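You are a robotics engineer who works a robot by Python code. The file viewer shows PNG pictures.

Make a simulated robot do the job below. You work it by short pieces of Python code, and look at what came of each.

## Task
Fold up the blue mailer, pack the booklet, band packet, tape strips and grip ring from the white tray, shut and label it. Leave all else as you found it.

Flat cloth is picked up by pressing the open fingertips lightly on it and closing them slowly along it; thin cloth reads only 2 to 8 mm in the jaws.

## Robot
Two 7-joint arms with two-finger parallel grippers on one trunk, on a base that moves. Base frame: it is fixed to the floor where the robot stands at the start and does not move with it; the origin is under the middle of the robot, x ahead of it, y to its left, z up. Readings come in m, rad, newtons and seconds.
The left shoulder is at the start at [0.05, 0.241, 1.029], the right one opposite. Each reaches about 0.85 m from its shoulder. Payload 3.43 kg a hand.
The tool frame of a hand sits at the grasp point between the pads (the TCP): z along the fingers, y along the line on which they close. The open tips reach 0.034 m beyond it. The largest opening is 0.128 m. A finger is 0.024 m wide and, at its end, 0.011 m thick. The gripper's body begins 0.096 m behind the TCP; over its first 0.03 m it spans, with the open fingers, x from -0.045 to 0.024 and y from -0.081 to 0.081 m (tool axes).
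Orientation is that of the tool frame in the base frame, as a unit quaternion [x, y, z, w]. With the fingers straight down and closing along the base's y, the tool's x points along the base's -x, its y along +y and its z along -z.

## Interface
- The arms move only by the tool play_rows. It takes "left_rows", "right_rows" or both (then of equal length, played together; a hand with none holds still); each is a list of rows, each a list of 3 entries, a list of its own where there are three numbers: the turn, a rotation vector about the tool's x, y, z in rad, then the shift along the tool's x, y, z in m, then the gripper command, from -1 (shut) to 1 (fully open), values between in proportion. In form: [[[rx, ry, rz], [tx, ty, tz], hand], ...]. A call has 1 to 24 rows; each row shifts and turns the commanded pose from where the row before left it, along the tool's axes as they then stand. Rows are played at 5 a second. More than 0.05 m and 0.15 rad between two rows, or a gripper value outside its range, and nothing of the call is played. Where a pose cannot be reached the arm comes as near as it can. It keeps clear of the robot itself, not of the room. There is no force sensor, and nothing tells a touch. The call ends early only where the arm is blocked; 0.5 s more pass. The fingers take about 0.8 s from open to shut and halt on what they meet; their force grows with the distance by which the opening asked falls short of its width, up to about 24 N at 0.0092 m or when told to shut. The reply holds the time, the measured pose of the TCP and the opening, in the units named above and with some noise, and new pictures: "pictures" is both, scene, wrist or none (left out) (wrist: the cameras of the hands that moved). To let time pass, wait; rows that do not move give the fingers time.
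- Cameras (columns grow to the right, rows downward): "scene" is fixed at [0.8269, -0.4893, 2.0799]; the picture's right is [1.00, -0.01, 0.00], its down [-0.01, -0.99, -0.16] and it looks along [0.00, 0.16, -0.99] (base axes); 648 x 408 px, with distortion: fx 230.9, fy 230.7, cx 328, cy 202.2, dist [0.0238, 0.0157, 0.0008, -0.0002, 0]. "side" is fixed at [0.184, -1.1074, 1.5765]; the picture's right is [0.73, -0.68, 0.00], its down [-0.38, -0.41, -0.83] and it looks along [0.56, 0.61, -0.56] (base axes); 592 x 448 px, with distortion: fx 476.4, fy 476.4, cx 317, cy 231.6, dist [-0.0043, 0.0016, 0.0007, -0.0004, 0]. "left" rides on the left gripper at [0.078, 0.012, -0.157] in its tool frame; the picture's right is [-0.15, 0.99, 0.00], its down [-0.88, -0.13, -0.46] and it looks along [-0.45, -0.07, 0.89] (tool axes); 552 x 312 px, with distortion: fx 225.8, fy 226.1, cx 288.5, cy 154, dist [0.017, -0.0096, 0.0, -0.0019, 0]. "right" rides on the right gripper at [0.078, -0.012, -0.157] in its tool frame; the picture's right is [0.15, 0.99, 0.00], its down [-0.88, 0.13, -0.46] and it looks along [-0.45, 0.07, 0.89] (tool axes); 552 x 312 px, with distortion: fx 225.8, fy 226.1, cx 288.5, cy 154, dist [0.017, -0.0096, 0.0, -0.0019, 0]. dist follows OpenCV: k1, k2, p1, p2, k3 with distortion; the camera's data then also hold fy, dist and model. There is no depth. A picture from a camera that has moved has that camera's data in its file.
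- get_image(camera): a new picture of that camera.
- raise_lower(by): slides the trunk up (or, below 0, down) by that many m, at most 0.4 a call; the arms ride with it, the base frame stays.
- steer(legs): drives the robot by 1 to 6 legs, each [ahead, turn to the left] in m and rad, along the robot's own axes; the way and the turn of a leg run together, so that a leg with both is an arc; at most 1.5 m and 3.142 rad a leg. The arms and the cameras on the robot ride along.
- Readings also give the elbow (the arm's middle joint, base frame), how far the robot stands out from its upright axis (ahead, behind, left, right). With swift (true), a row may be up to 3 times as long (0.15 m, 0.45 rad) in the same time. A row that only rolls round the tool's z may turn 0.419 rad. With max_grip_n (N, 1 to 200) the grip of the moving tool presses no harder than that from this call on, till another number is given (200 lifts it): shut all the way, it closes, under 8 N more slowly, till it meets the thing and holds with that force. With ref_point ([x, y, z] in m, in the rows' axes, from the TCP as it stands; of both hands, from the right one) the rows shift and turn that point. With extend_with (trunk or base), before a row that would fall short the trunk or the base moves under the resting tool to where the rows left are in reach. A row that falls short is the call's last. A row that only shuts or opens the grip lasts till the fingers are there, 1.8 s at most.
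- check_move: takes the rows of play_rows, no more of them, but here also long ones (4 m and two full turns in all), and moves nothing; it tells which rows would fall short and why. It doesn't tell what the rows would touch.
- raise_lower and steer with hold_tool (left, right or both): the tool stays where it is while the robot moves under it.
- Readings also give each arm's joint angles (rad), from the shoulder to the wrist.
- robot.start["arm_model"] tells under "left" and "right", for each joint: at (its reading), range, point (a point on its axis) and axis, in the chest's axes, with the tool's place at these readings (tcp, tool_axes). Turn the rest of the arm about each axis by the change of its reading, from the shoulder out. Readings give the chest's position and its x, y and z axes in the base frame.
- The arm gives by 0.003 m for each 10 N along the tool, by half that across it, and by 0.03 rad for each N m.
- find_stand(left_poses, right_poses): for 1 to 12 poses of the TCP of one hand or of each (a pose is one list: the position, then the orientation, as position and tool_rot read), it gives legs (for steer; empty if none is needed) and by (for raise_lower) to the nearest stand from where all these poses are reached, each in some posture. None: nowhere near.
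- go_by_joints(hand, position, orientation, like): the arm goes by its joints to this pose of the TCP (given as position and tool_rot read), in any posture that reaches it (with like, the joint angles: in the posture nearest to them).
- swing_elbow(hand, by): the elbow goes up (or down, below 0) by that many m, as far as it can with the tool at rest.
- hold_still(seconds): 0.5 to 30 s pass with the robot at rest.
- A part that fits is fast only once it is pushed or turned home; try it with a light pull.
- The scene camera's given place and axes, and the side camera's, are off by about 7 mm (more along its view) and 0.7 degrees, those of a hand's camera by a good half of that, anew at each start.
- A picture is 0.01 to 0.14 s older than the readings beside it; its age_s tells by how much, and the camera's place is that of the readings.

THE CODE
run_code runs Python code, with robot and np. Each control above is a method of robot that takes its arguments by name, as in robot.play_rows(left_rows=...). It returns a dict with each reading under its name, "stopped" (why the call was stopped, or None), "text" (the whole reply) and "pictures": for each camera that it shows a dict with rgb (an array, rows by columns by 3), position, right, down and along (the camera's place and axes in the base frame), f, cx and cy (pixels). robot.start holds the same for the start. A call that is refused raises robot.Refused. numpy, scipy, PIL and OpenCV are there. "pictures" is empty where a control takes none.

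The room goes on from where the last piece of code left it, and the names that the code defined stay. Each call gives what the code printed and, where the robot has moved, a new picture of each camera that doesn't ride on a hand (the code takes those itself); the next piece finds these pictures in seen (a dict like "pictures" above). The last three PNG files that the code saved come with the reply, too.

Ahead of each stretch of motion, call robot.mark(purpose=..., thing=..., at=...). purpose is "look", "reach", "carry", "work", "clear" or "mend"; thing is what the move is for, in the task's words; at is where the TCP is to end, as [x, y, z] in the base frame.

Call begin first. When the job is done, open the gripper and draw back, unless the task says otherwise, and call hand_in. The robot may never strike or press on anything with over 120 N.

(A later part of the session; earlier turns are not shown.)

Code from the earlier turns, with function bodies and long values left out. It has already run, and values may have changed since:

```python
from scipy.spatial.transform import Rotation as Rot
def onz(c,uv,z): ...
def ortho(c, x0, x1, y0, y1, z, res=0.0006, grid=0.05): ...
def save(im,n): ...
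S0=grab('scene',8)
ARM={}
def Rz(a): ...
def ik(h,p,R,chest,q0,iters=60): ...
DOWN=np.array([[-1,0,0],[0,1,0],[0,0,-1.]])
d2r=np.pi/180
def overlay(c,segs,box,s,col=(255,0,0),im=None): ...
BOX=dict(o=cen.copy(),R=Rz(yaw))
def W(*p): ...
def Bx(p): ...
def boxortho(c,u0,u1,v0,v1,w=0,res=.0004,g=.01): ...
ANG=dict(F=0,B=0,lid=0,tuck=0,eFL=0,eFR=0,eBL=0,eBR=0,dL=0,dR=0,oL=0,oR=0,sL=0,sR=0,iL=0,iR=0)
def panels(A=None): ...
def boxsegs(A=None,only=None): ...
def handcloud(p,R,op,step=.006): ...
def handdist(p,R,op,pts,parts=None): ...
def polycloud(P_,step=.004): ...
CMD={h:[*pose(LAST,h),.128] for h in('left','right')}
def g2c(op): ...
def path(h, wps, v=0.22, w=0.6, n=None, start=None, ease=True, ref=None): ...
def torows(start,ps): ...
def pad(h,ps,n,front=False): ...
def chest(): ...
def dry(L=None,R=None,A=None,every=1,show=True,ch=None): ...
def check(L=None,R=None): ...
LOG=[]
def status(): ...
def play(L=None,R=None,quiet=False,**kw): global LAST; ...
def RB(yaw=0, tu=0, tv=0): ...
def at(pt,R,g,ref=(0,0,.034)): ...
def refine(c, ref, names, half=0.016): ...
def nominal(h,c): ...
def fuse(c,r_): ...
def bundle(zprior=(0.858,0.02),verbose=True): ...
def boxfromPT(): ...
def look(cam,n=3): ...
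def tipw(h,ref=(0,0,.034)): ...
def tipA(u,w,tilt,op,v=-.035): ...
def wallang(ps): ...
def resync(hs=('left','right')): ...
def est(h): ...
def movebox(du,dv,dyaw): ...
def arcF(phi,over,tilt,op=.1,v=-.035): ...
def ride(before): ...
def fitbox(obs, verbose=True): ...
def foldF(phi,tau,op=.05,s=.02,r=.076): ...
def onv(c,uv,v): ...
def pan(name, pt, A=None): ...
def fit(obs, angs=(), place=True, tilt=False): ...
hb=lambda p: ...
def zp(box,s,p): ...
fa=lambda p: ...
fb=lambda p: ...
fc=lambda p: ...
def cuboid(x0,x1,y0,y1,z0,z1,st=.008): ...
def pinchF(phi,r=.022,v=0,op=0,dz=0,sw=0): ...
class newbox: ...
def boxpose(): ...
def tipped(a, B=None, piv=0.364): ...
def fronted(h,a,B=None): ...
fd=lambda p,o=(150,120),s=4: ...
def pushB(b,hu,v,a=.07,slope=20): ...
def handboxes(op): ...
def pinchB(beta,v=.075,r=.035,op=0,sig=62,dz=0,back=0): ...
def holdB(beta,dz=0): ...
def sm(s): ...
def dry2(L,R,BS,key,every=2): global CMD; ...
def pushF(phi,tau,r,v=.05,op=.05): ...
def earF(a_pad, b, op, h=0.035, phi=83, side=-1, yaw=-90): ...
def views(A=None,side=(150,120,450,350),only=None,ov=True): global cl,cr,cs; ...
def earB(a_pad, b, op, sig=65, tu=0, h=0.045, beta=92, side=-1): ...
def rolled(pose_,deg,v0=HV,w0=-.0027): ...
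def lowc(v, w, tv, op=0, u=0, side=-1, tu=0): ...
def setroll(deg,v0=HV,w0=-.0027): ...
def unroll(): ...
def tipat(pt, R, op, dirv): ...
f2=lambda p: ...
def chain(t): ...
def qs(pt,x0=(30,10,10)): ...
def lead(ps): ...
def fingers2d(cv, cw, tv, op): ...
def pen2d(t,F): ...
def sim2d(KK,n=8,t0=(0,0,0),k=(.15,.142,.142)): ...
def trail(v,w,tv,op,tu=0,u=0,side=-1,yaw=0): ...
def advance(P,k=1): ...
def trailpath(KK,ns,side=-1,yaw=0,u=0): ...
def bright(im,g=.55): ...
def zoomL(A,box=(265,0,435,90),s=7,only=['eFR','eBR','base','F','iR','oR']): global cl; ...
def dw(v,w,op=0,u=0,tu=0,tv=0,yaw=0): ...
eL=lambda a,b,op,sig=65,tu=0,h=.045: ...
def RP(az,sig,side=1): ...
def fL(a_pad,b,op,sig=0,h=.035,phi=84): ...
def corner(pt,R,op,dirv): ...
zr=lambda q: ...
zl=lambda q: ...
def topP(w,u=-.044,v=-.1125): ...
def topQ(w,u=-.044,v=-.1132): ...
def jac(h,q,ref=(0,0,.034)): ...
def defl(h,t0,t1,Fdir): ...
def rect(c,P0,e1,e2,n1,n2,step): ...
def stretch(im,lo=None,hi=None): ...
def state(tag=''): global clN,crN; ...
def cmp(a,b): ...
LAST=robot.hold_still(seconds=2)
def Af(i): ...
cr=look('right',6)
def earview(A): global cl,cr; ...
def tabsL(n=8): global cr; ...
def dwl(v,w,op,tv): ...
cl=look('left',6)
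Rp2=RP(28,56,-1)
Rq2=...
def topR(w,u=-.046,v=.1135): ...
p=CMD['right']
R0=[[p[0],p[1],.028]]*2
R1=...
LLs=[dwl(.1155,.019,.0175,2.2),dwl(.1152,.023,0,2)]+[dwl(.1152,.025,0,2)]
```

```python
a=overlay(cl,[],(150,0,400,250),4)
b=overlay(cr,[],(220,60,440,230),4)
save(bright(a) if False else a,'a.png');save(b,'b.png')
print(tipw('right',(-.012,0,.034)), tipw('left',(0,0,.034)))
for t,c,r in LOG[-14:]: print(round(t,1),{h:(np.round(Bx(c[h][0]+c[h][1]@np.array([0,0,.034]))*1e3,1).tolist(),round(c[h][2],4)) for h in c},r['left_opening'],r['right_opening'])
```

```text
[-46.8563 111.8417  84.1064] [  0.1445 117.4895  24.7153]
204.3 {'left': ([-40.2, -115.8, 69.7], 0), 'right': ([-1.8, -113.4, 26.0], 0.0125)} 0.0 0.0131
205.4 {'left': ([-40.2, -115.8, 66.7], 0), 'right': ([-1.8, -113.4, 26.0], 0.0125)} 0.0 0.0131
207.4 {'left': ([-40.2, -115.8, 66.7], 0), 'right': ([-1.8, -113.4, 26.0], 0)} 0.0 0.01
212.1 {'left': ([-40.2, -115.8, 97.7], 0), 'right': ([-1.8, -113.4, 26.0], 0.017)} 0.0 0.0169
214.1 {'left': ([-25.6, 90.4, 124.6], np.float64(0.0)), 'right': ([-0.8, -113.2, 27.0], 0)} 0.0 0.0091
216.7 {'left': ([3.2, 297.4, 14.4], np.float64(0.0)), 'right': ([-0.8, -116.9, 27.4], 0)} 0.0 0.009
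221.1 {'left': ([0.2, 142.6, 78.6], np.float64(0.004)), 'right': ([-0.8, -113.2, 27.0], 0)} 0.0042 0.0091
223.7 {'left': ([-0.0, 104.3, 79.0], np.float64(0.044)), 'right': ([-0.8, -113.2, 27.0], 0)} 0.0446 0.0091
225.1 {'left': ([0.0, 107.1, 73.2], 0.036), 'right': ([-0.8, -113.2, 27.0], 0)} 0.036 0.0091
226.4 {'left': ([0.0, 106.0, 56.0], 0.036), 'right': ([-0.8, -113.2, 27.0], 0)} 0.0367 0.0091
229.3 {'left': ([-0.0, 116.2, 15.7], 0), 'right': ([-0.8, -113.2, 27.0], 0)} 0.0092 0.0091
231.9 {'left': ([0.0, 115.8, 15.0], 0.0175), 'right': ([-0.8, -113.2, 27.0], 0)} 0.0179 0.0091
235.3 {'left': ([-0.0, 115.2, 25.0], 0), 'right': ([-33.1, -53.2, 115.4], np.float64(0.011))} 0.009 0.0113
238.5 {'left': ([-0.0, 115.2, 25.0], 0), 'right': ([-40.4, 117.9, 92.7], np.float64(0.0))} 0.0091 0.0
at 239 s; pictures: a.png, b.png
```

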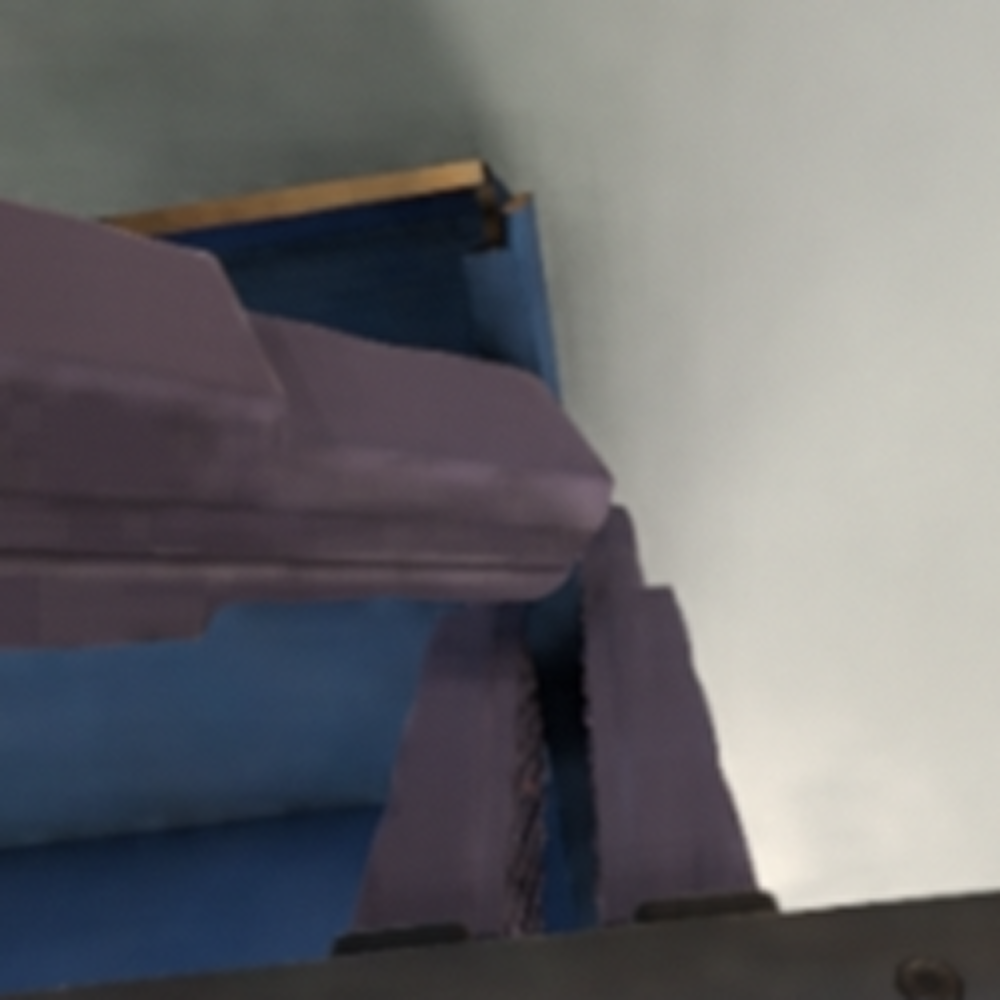

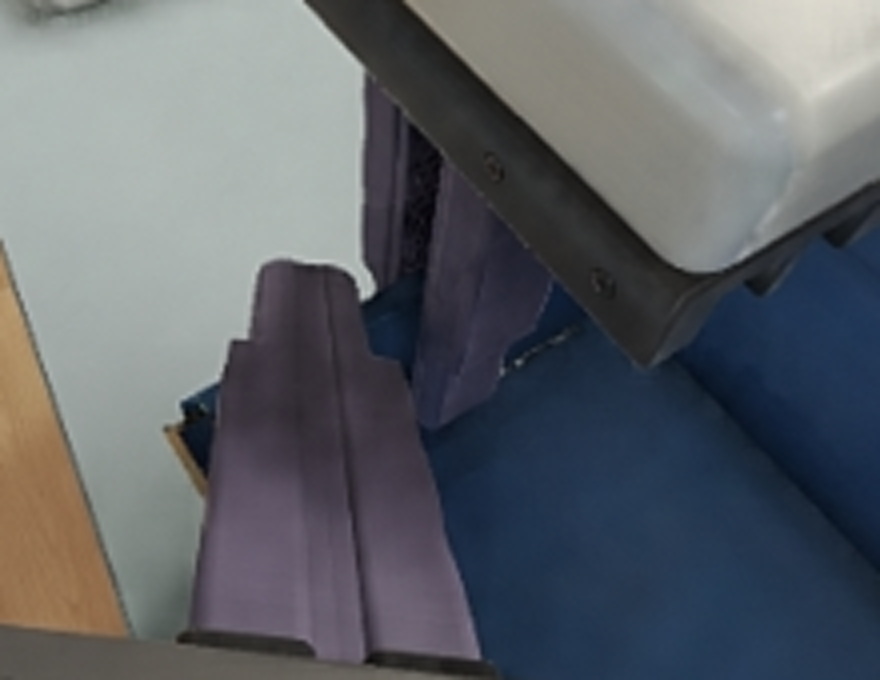

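```python
for px in [(463,255),(510,243),(533,195),(548,350),(483,162),(250,195)]:
    uv=(150+px[0]/4,px[1]/4)
    print(px,[np.round(Bx(onz(cl,uv,BOX['o'][2]+w))*1e3,1) for w in (.077,)])
print(np.round(Rq2.T@BOX['R'],2))
print(est('right')[0],CMD['right'][0],Bx(est('left')[0])*1e3)
```

```text
(463, 255) [array([-68.7, 109.6,  77. ])]
(510, 243) [array([-69.3, 116.2,  77. ])]
(533, 195) [array([-74.7, 120.2,  77. ])]
(548, 350) [array([-54.6, 119.3,  77. ])]
(483, 162) [array([-79.5, 114.3,  77. ])]
(250, 195) [array([-79.8,  83.4,  77. ])]
[[ 0.47  0.37  0.8 ]
 [ 0.79 -0.57 -0.2 ]
 [ 0.39  0.73 -0.56]]
[ 0.6152 -0.3246  0.9753] [ 0.6154 -0.3237  0.974 ] [ -0.331  114.6568  58.4815]
at 239 s; pictures: none, as the robot has not moved
```

```python
Lc=list(CMD['left'])
def Lg(g): return [Lc[0],Lc[1],g]
Rr_=[topR(w,v=.1145) for w in (.078,.073,.069,.066,.066,.066,.063,.060,.057,.057)]
Ll_=[Lg(0)]*3+[Lg(.0125)]*7
dry(L=Ll_,R=Rr_,A=ANG,every=3)
robot.mark(purpose='work',thing='left inner wall of the blue mailer (press its tabs into the slots)',at=list(map(float,Rr_[-1][0])))
play(L=Ll_,R=Rr_,max_grip_n=13)
print(tipw('right',(-.012,0,.034)))
cr=look('right',3);cl=look('left',2)
save(overlay(cl,[],(150,0,400,250),4),'a.png');save(bright(overlay(cr,[],(220,60,440,230),5),.7),'b.png')
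```

```text
0 | l ik 0/0.00 mg0.47(j6) z27 card217 iL:-4 oL:-4 sL:-4 | r ik 0/0.00 mg0.46(j4) z78 card246 sL:0 iL:0 oL:2 | hh 14
 3 | l ik 0/0.00 mg0.51(j6) z27 card217 iL:2 oL:2 sL:2 | r ik 0/0.00 mg0.47(j4) z66 card242 sL:-5 iL:-5 eFL:-4 | hh 15
 6 | l ik 0/0.00 mg0.52(j6) z27 card217 iL:2 oL:2 sL:2 | r ik 0/0.00 mg0.47(j4) z63 card241 sL:-5 iL:-5 oL:-5 | hh 15
 9 | l ik 0/0.00 mg0.53(j6) z27 card217 iL:2 oL:2 sL:2 | r ik 0/0.00 mg0.48(j4) z57 card239 sL:-5 eFL:-5 oL:-5 | hh 15
t 240.6
  left uvw [ -0.363 114.604  61.5  ] err(box,mm) [-0.4  0.6  2.5] rot [-0.003  0.     0.003] open 0.0139
  right uvw [-52.5596  93.9747 104.5   ] err(box,mm) [ 1.1 -0.  18.8] rot [ 0.034 -0.024  0.008] open 0.0
[-44.3561 115.4364  76.7133]
at 241 s; pictures: scene, side, a.png, b.png
```

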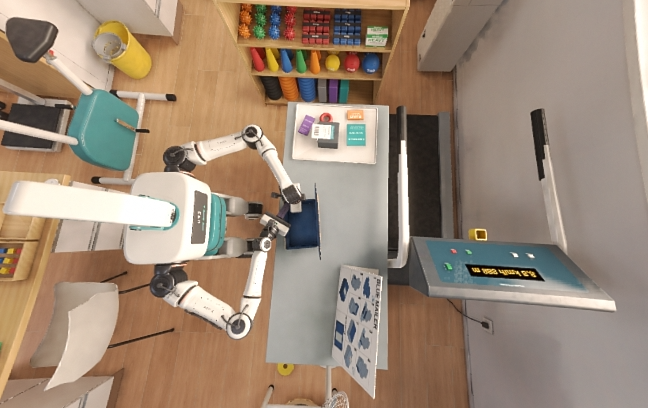

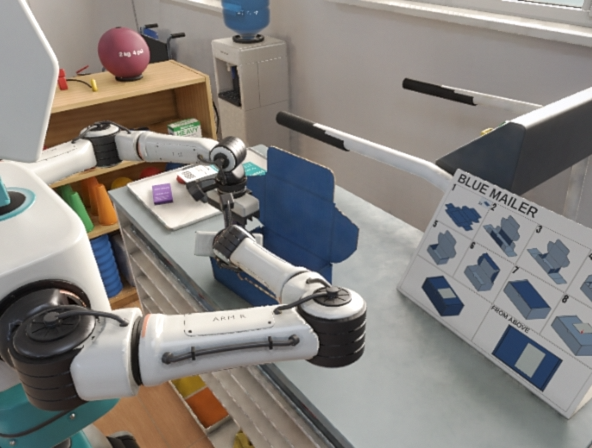

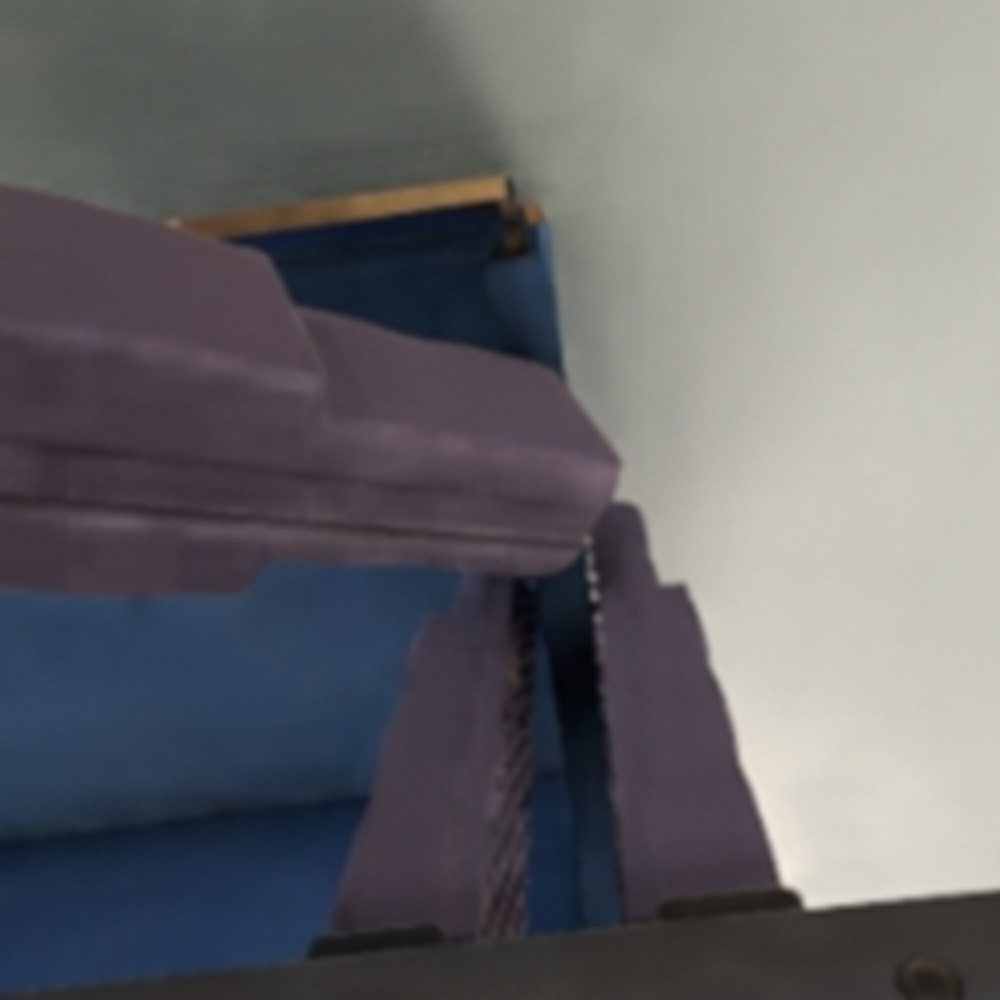

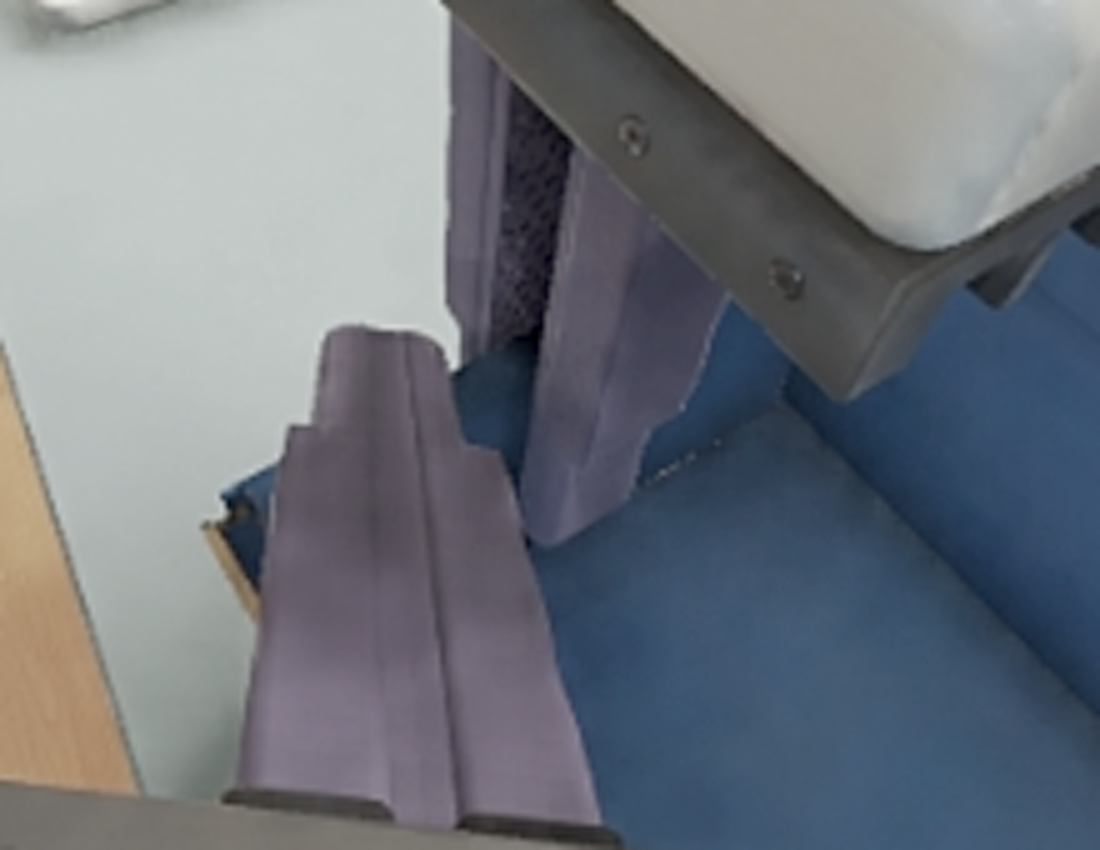

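```python
Rr_=[topR(.057,v=.1145)]*9
Ll_=[Lg(0)]*9
play(L=Ll_,R=Rr_,max_grip_n=13)
robot.mark(purpose='clear',thing='left wall of the blue mailer',at=list(map(float,topR(.088,v=.1145)[0])))
Rr_=[topR(w,v=.1145) for w in (.057,.057,.057,.062,.068,.074,.080,.088)]
Ll_=[Lg(.022)]*8
play(L=Ll_,R=Rr_)
cr=look('right',3);cl=look('left',2)
save(overlay(cl,[],(150,0,400,250),4),'a.png');save(bright(overlay(cr,[],(220,60,440,230),5),.7),'b.png')
```

```text
t 243.4
  left uvw [ -1.6394 117.2252  60.8   ] err(box,mm) [-1.6  3.2  1.8] rot [-0.011 -0.002 -0.001] open 0.0099
  right uvw [-52.9767  91.5017 104.4   ] err(box,mm) [ 0.6 -2.5 18.7] rot [ 0.031 -0.025  0.005] open 0.0
t 245.8
  left uvw [  0.0566 113.6639  59.7   ] err(box,mm) [ 0.1 -0.3  0.7] rot [-0.001 -0.002 -0.003] open 0.0221
  right uvw [-53.11    93.4206 116.2   ] err(box,mm) [ 0.5 -0.6 -0.5] rot [0.001 0.003 0.007] open 0.0
at 246 s; pictures: scene, side, a.png, b.png
```

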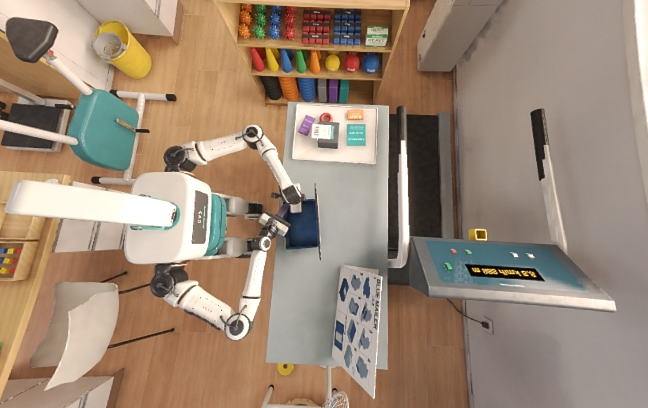

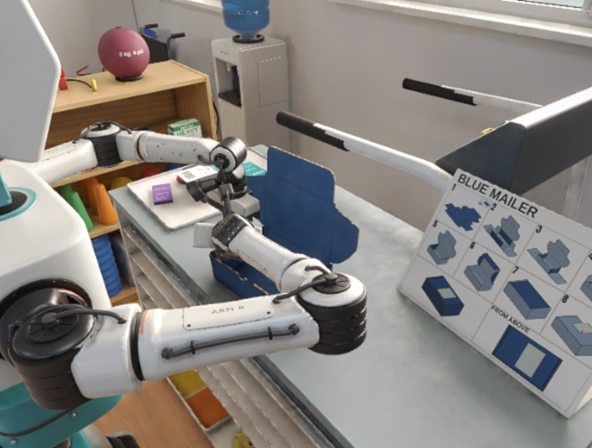

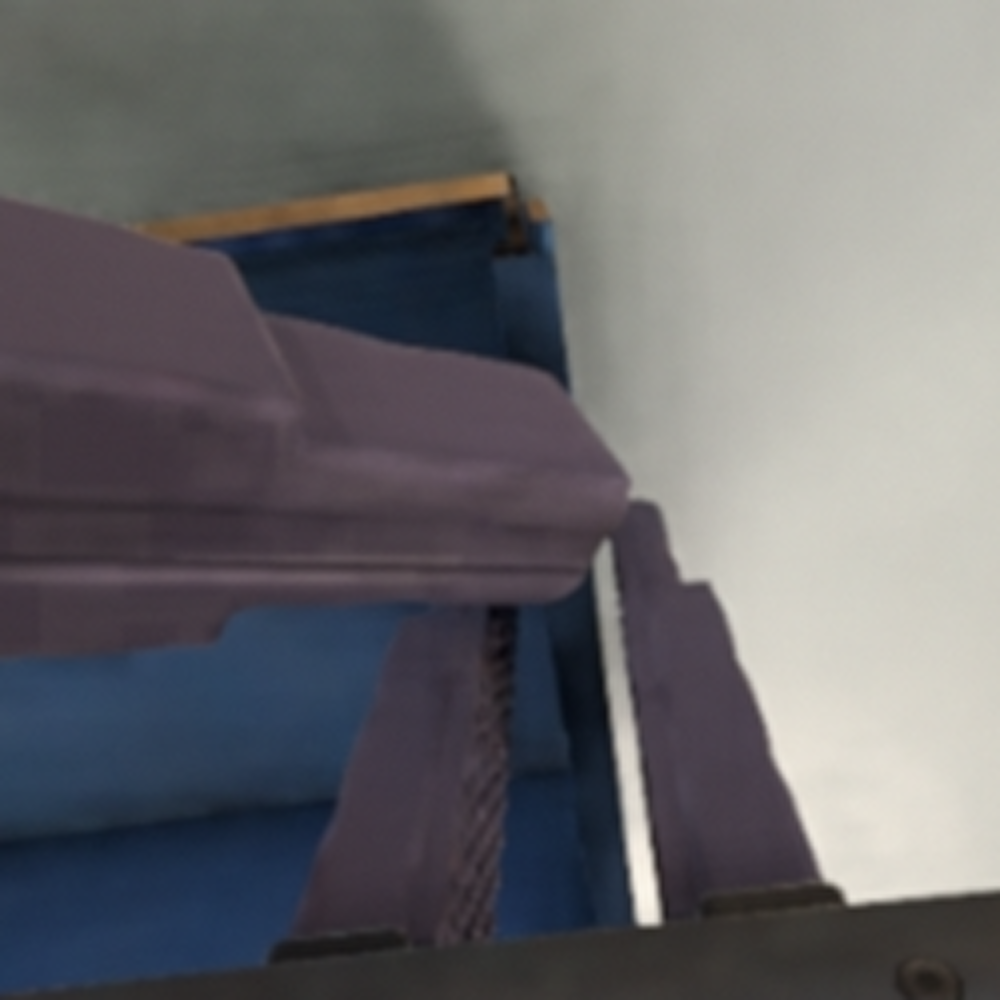

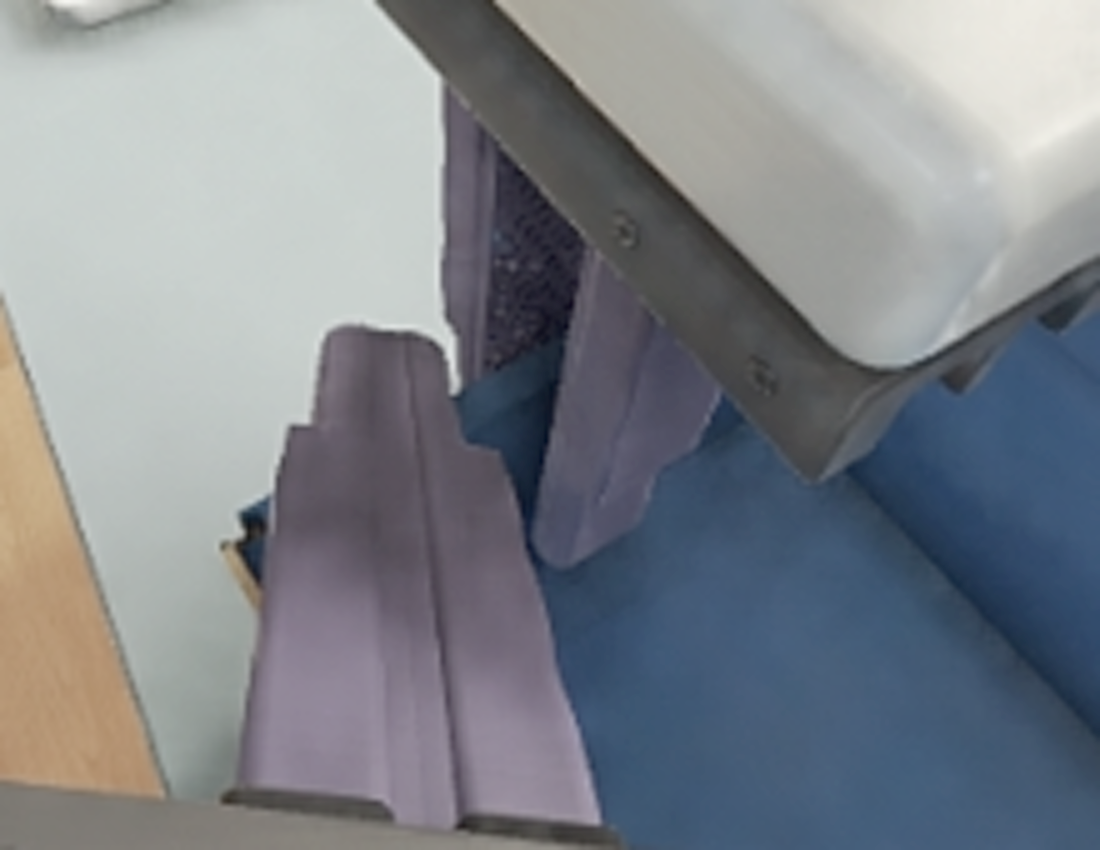

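```python
print({k:v for k,v in LAST.items() if k not in('pictures','text')})
csn=look('scene',8);cs=look('side',8)
save(ortho(csn,.55,1.15,-.15,.35,.872,res=.0006),'a.png')
save(ortho(cs,.55,1.15,-.15,.35,.872,res=.0006),'b.png')
save(overlay(cs,[],(390,160,592,430),5),'c.png')
```

```text
{'stopped': None, 'time': 245.8, 'left_position': [0.6671, -0.2984, 0.922], 'left_tool_rot': [-0.042, 0.999, 0.017, 0.0], 'left_opening': 0.0221, 'left_joint angles': [1.518, 0.391, -1.503, 1.475, -1.641, 1.642, -2.002], 'left_elbow': [0.501, -0.0558, 1.1492], 'right_position': [0.6159, -0.3232, 0.9785], 'right_tool_rot': [0.789, 0.396, 0.355, -0.307], 'right_opening': 0.0, 'right_joint angles': [1.583, 0.604, -1.756, 2.054, -2.178, 0.515, 0.897], 'right_elbow': [0.4924, -0.7981, 1.165], "left joints allow a turn about the tool's z of": [0.873, -5.061], "right joints allow a turn about the tool's z of": [3.142, -4.887], 'trunk travel left (down, up)': [-0.33, 0.071], 'robot x, y, heading': [0.1675, -0.4051, 0.024], 'stands out': [0.549, 0.28, 0.403, 0.463], 'chest position': [0.1662, -0.4054, 1.1615], 'chest axes': [[0.9997, 0.0249, 0.0], [-0.0249, 0.9997, -0.0001], [0.0, 0.0001, 1.0]]}
at 246 s; pictures: a.png, b.png, c.png
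```

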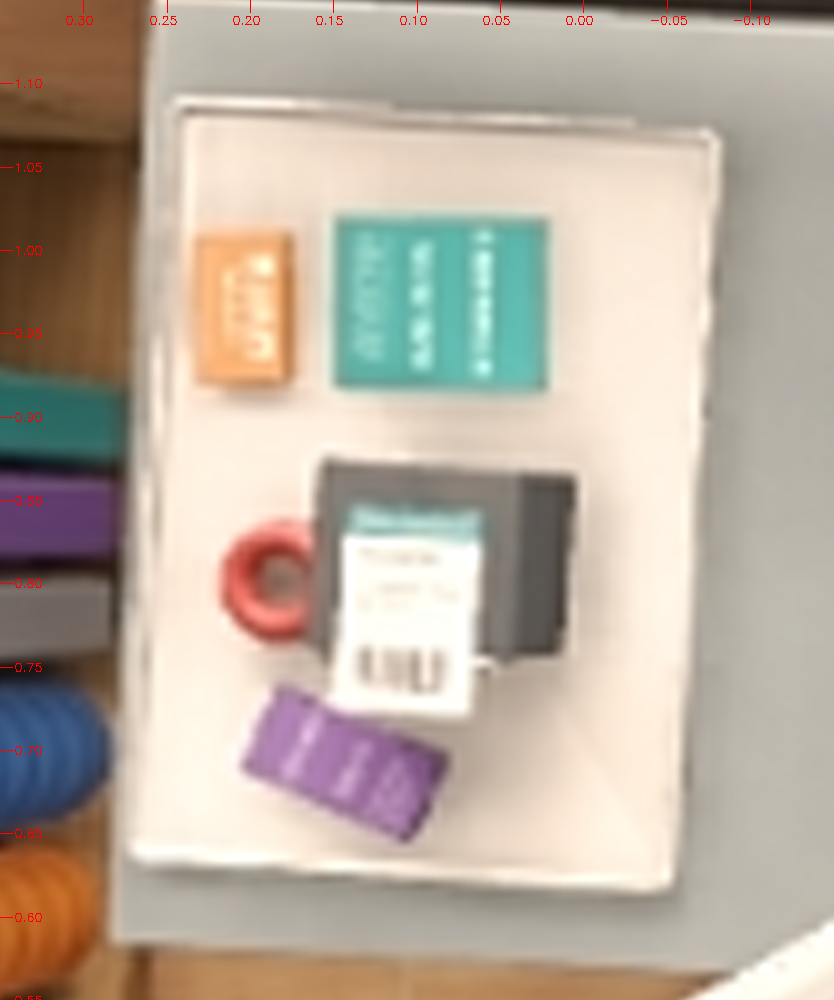

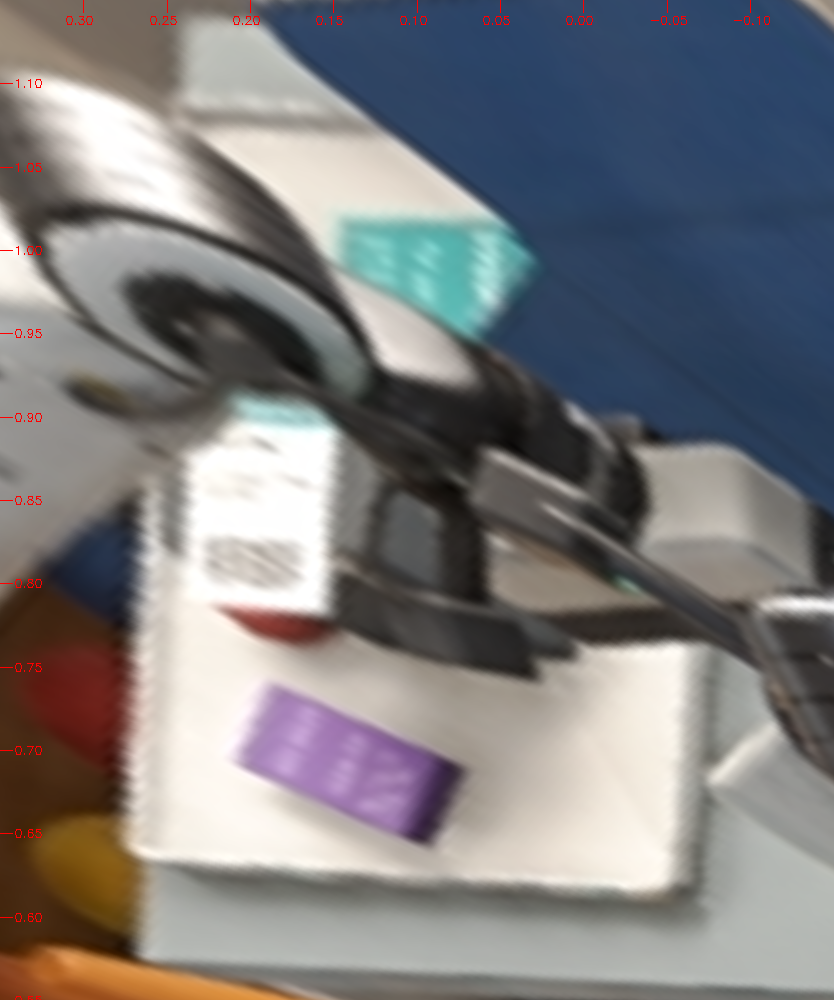

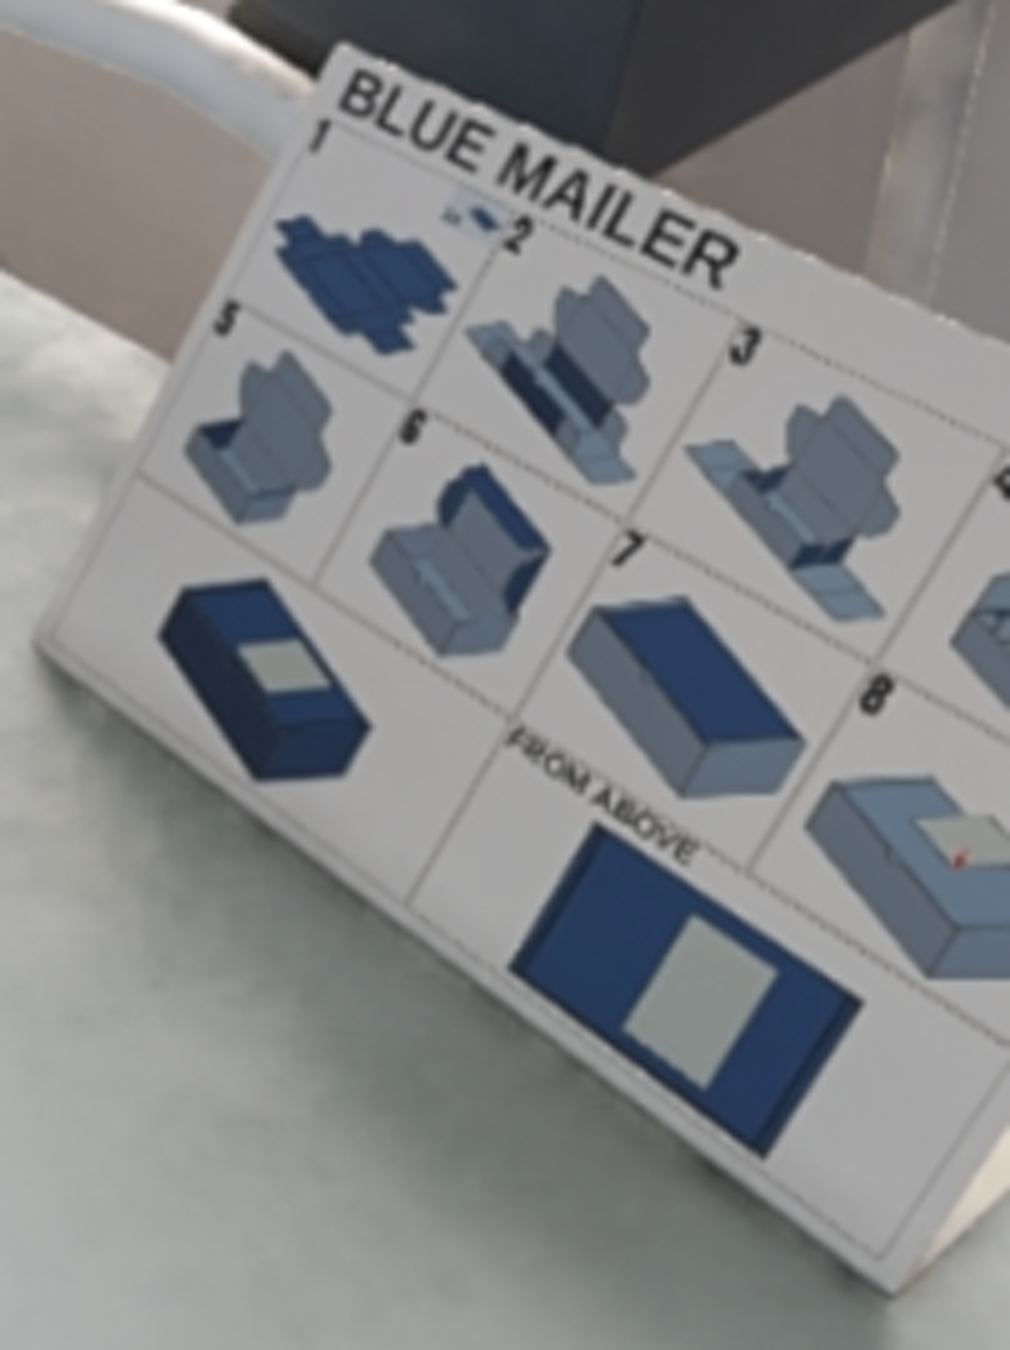

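```python
print(robot.start['stands out'],[ (round(t),r['stands out'],r['robot x, y, heading']) for t,c,r in LOG[:40:6]])
def P7(p,R): return list(map(float,p))+list(map(float,Rot.from_matrix(R).as_quat()))
Rbk=Rz(90*d2r)@DOWN
poses=[P7([.967,.087,.898],Rbk),P7([.967,.087,1.0],Rbk),P7(W(0,0,.04),RB(0))]
r=robot.find_stand(left_poses=poses);print(r['text'] if isinstance(r,dict) else r)
poses+= [P7([.965,.203,.90],DOWN)]
r=robot.find_stand(left_poses=poses);print(r['text'] if isinstance(r,dict) else r)
print(type(S0), S0.keys() if isinstance(S0,dict) else '')
save(overlay(csn,[],(100,90,340,350),4),'a.png')
save(overlay(S0,[],(60,40,340,300),4),'b.png')
save(overlay(cs,[],(0,150,330,448),3),'c.png')
```

```text
[0.511, 0.28, 0.444, 0.511] [(14, [0.618, 0.28, 0.353, 0.45], [0.2698, -0.4052, 0.027]), (24, [0.653, 0.28, 0.294, 0.404], [0.2698, -0.4053, 0.027]), (37, [0.642, 0.28, 0.482, 0.517], [0.1675, -0.4051, 0.024]), (48, [0.603, 0.28, 0.317, 0.296], [0.1675, -0.4051, 0.024]), (64, [0.668, 0.28, 0.454, 0.389], [0.1675, -0.4051, 0.024]), (77, [0.603, 0.28, 0.501, 0.346], [0.1675, -0.4051, 0.024]), (95, [0.634, 0.28, 0.487, 0.302], [0.1675, -0.4052, 0.024])]
legs: [[0.0, 1.326], [0.3092, 0.0], [0.0, -2.374]]
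by: 0.0
legs: [[0.0, 1.374], [0.3824, 0.0], [0.0, -2.421]]
by: 0.0
<class 'dict'> dict_keys(['position', 'right', 'down', 'along', 'f', 'cx', 'cy', 'fy', 'dist', 'model', 'age_s', 'rgb', 'name'])
at 246 s; pictures: scene, side, a.png, b.png, c.png
```

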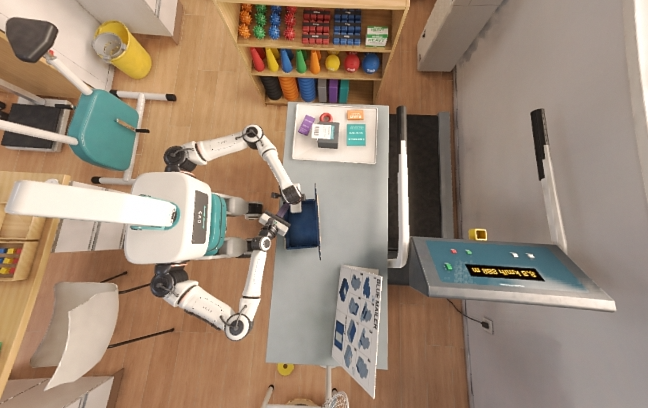

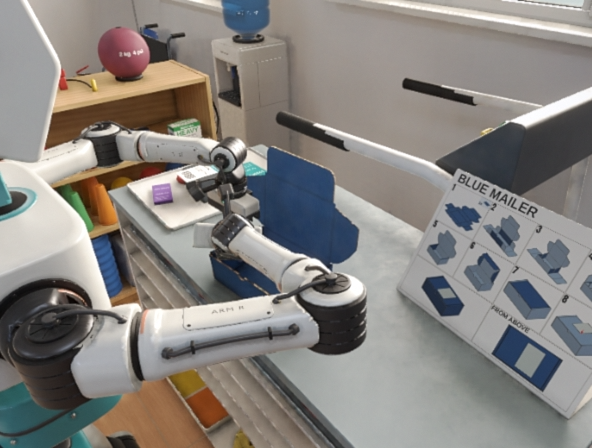

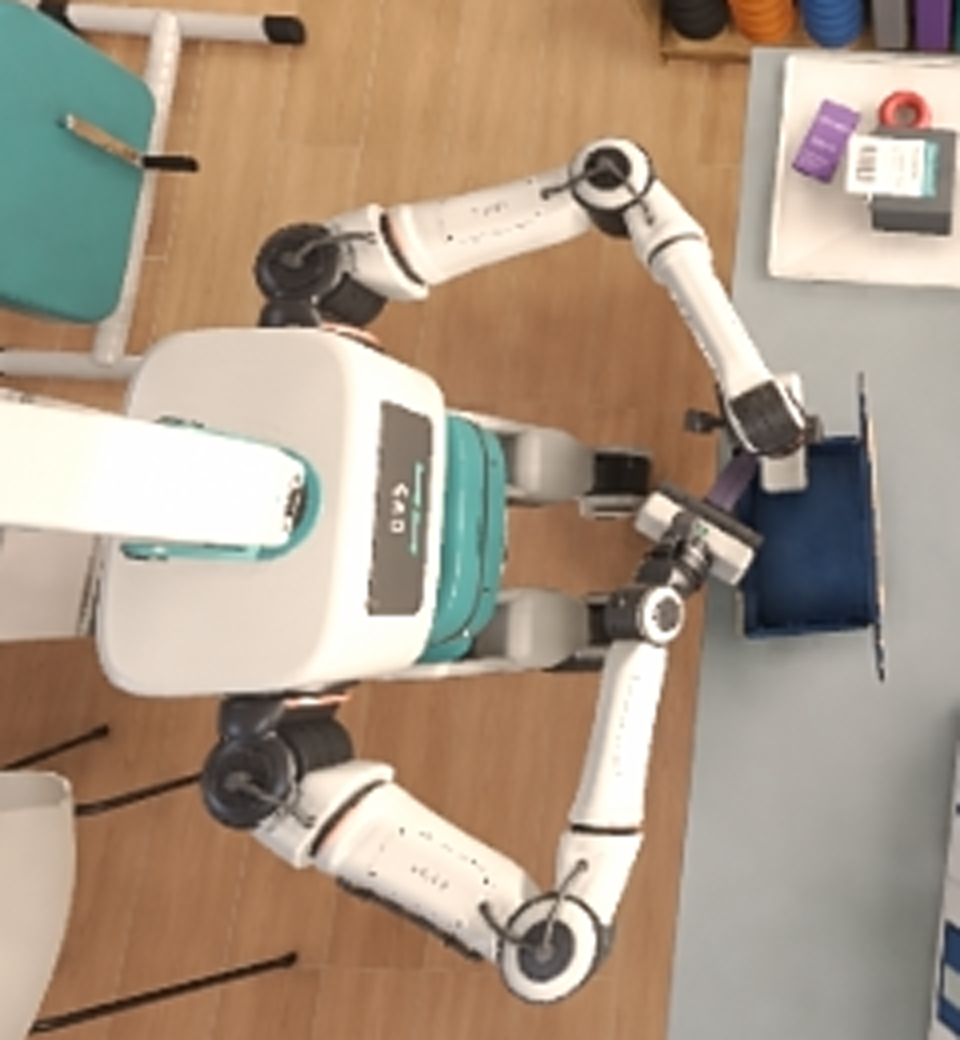

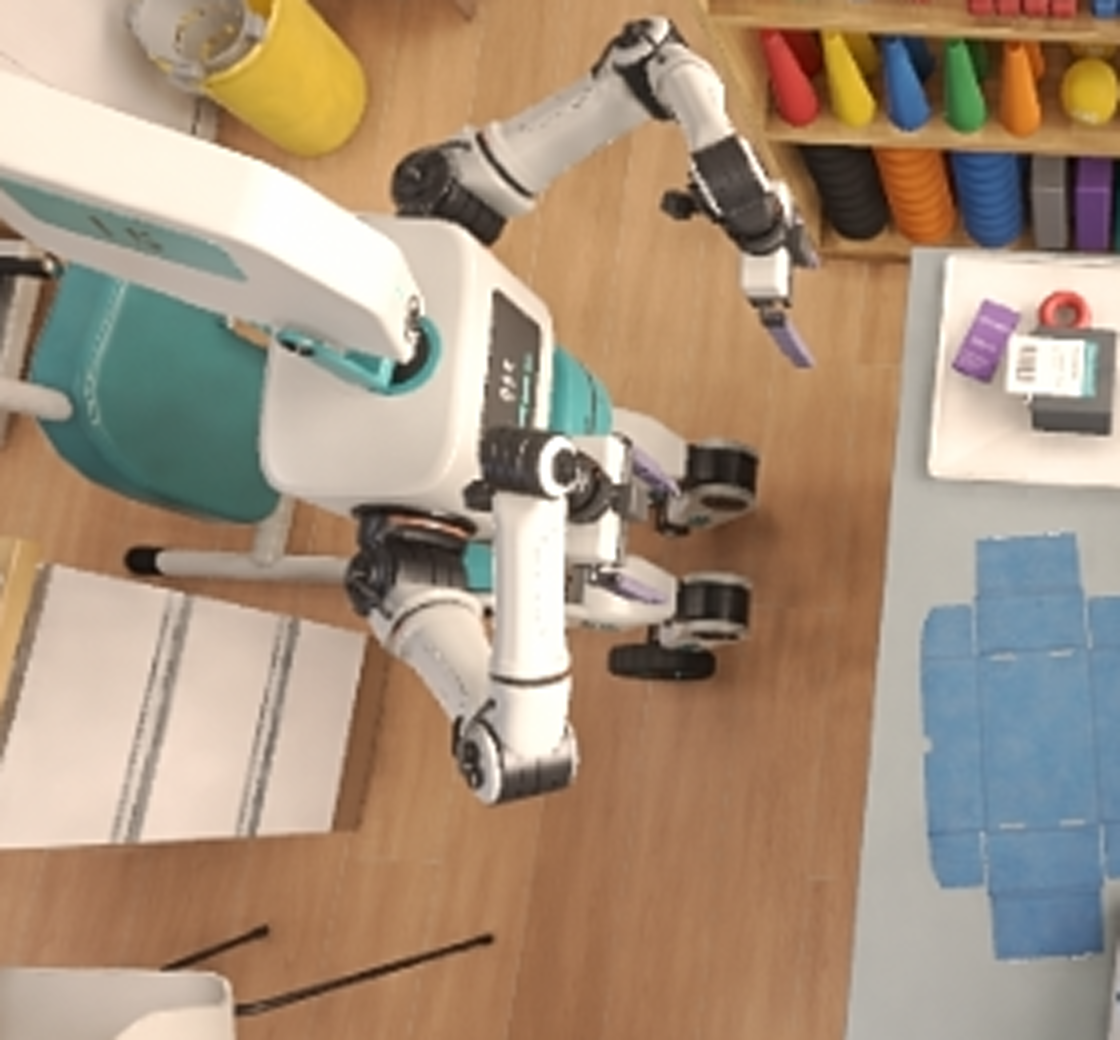

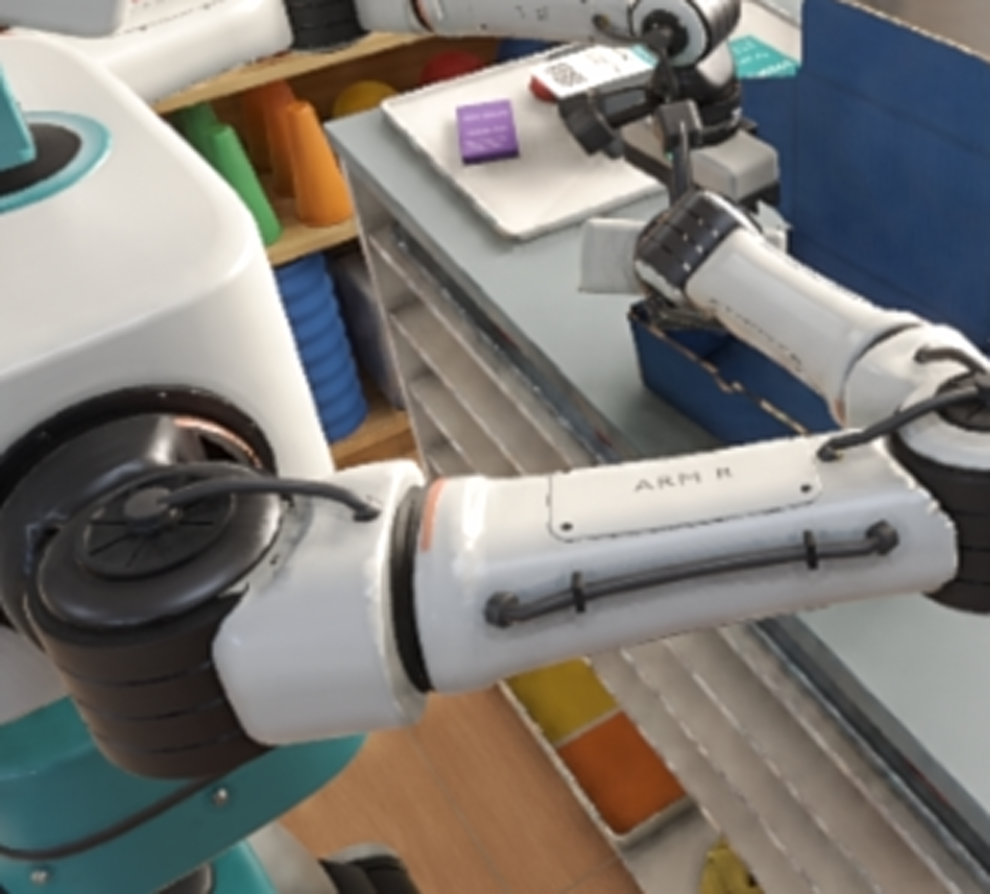

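```python
print(np.round(ARM['left']['rng'],2).T)
def chestat(x,y,h,z=1.1615): return np.array([x,y,z]),Rz(h)
def ikb(h,p,R,ch,q0s):
    best=None
    for q0 in q0s:
        q,ep,er,mg,pts=ik(h,p,R,ch,q0,60)
        sc=ep*100+er*10-min(mg,.5)
        if best is None or sc<best[0]-.05: best=(sc,q,ep,er,mg,pts)
    return best[1:]
qL=np.array(LAST['left_joint angles']);qR=np.array(LAST['right_joint angles'])
def YD(yaw): return Rz(yaw*d2r)@DOWN
KP={'book':([.967,.087,.898],YD(90)),'bookup':([.96,.08,1.0],YD(90)),'band':([.965,.203,.898],YD(89)),'bandup':([.95,.19,1.0],YD(89)),'tape':([.693,.145,.898],YD(-23.5)),'tape2':([.693,.145,.898],YD(156.5)),'ring':([.80,.18,.898],YD(90)),'box':(W(0,0,.036),RB(0)),'boxup':(W(-.01,0,.14),RB(0))}
for st in [(.28,-.33,-.6),(.28,-.28,-.55),(.28,-.24,-.5),(.28,-.2,-.45),(.27,-.2,-.6)]:
    ch=chestat(*st);t=str(st)
    for k,(p,R) in KP.items():
        q0=qL.copy();q1=qL.copy();q1[6]=0
        q,ep,er,mg,pts=ikb('left',np.array(p),R,ch,[q0,q1])
        t+='\n   %-7s e%.0f/%.2f mg%.2f q=%s'%(k,ep*1e3,er,mg,np.round(q,2))
    print(t)
```

```text
[[-1.15 -0.4  -2.57  0.03 -2.86 -2.01 -3.  ]
 [ 2.97  2.57  2.57  2.51  2.86  2.01  3.  ]]
(0.28, -0.33, -0.6)
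   book    e0/0.00 mg0.50 q=[ 1.31  1.49 -1.38  0.9  -1.54  1.5  -1.56]
   bookup  e0/0.00 mg0.20 q=[ 1.64  1.49 -1.35  0.94 -1.74  1.81 -1.54]
   band    e13/0.02 mg0.23 q=[ 1.13  1.29 -0.44  0.26 -2.29  1.61 -2.12]
   bandup  e0/0.00 mg0.26 q=[ 1.88  1.36 -1.5   0.33 -1.91  1.75 -2.05]
   tape    e0/0.48 mg0.00 q=[ 1.47  2.44 -1.65  1.91 -1.55  1.41 -3.  ]
   tape2   e0/0.00 mg0.15 q=[ 1.15  2.42 -1.62  1.91 -1.37  1.16 -0.37]
   ring    e0/0.00 mg0.48 q=[ 1.08  2.09 -1.51  1.45 -1.28  1.24 -1.65]
   box     e0/0.00 mg0.40 q=[ 1.61  0.77 -1.71  2.11 -1.6   1.46 -1.11]
   boxup   e0/0.00 mg0.41 q=[ 1.92  0.75 -1.7   2.1  -1.29  1.54 -1.12]
(0.28, -0.28, -0.55)
   book    e0/0.00 mg0.49 q=[ 1.38  1.4  -1.43  1.02 -1.58  1.52 -1.4 ]
   bookup  e0/0.00 mg0.22 q=[ 1.72  1.4  -1.49  1.05 -1.66  1.78 -1.37]
   band    e0/0.00 mg0.49 q=[ 1.41  1.34 -1.45  0.53 -1.56  1.52 -1.85]
   bandup  e0/0.00 mg0.22 q=[ 1.75  1.42 -1.45  0.73 -1.78  1.79 -1.75]
   tape    e0/0.28 mg0.00 q=[ 1.37  2.33 -1.61  2.06 -1.54  1.35 -3.  ]
   tape2   e0/0.00 mg0.23 q=[ 1.18  2.33 -1.55  2.06 -1.45  1.21 -0.15]
   ring    e0/0.00 mg0.54 q=[ 1.03  2.02 -1.4   1.62 -1.35  1.25 -1.44]
   box     e0/0.00 mg0.58 q=[ 1.64  0.53 -1.73  1.9  -1.56  1.43 -1.14]
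   boxup   e0/0.00 mg0.50 q=[ 1.91  0.52 -1.72  1.9  -1.28  1.5  -1.16]
(0.28, -0.24, -0.5)
   book    e0/0.00 mg0.49 q=[ 1.44  1.28 -1.49  1.06 -1.58  1.52 -1.29]
   bookup  e0/0.00 mg0.26 q=[ 1.77  1.28 -1.6   1.09 -1.6   1.75 -1.26]
   band    e0/0.00 mg0.49 q=[ 1.43  1.3  -1.47  0.72 -1.57  1.52 -1.67]
   bandup  e0/0.00 mg0.23 q=[ 1.76  1.36 -1.52  0.87 -1.69  1.77 -1.59]
   tape    e0/0.10 mg0.00 q=[ 1.2   2.21 -1.5   2.16 -1.51  1.26 -3.  ]
   tape2   e0/0.00 mg0.35 q=[ 1.25  2.21 -1.52  2.16 -1.53  1.29  0.04]
   ring    e0/0.00 mg0.64 q=[ 1.03  1.93 -1.31  1.71 -1.42  1.3  -1.28]
   box     e0/0.00 mg0.59 q=[ 1.64  0.34 -1.74  1.71 -1.52  1.42 -1.2 ]
   boxup   e0/0.00 mg0.52 q=[ 1.9   0.32 -1.72  1.7  -1.27  1.49 -1.22]
(0.28, -0.2, -0.45)
   book    e0/0.00 mg0.49 q=[ 1.49  1.14 -1.54  1.07 -1.58  1.52 -1.2 ]
   bookup  e0/0.00 mg0.29 q=[ 1.79  1.14 -1.66  1.09 -1.54  1.71 -1.17]
   band    e0/0.00 mg0.49 q=[ 1.46  1.23 -1.5   0.83 -1.58  1.52 -1.54]
   bandup  e0/0.00 mg0.26 q=[ 1.78  1.27 -1.59  0.95 -1.62  1.75 -1.46]
   tape    e0/0.00 mg0.09 q=[ 1.06  2.07 -1.35  2.23 -1.52  1.25 -2.92]
   tape2   e0/0.00 mg0.28 q=[ 1.03  2.07 -1.33  2.23 -1.52  1.23  0.23]
   ring    e0/0.00 mg0.63 q=[ 1.08  1.8  -1.27  1.78 -1.5   1.38 -1.12]
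   box     e0/0.00 mg0.54 q=[ 1.63  0.14 -1.73  1.48 -1.5   1.42 -1.27]
   boxup   e0/0.00 mg0.51 q=[ 1.88  0.13 -1.72  1.48 -1.25  1.5  -1.29]
(0.27, -0.2, -0.6)
   book    e0/0.00 mg0.49 q=[ 1.39  1.38 -1.43  1.15 -1.58  1.52 -1.2 ]
   bookup  e0/0.00 mg0.23 q=[ 1.73  1.38 -1.51  1.18 -1.62  1.78 -1.17]
   band    e0/0.00 mg0.50 q=[ 1.34  1.46 -1.4   0.89 -1.56  1.51 -1.56]
   bandup  e0/0.00 mg0.20 q=[ 1.63  1.49 -1.35  1.01 -1.72  1.81 -1.49]
   tape    e0/0.01 mg0.00 q=[ 1.15  2.3  -1.5   2.24 -1.5   1.2  -3.  ]
   tape2   e0/0.00 mg0.26 q=[ 1.05  2.3  -1.47  2.24 -1.47  1.14  0.12]
   ring    e0/0.00 mg0.54 q=[ 1.02  2.03 -1.36  1.8  -1.4   1.24 -1.2 ]
   box     e0/0.00 mg0.58 q=[ 1.63  0.36 -1.73  1.63 -1.52  1.43 -1.19]
   boxup   e0/0.00 mg0.50 q=[ 1.89  0.34 -1.73  1.63 -1.28  1.51 -1.21]
at 246 s; pictures: none, as the robot has not moved
```

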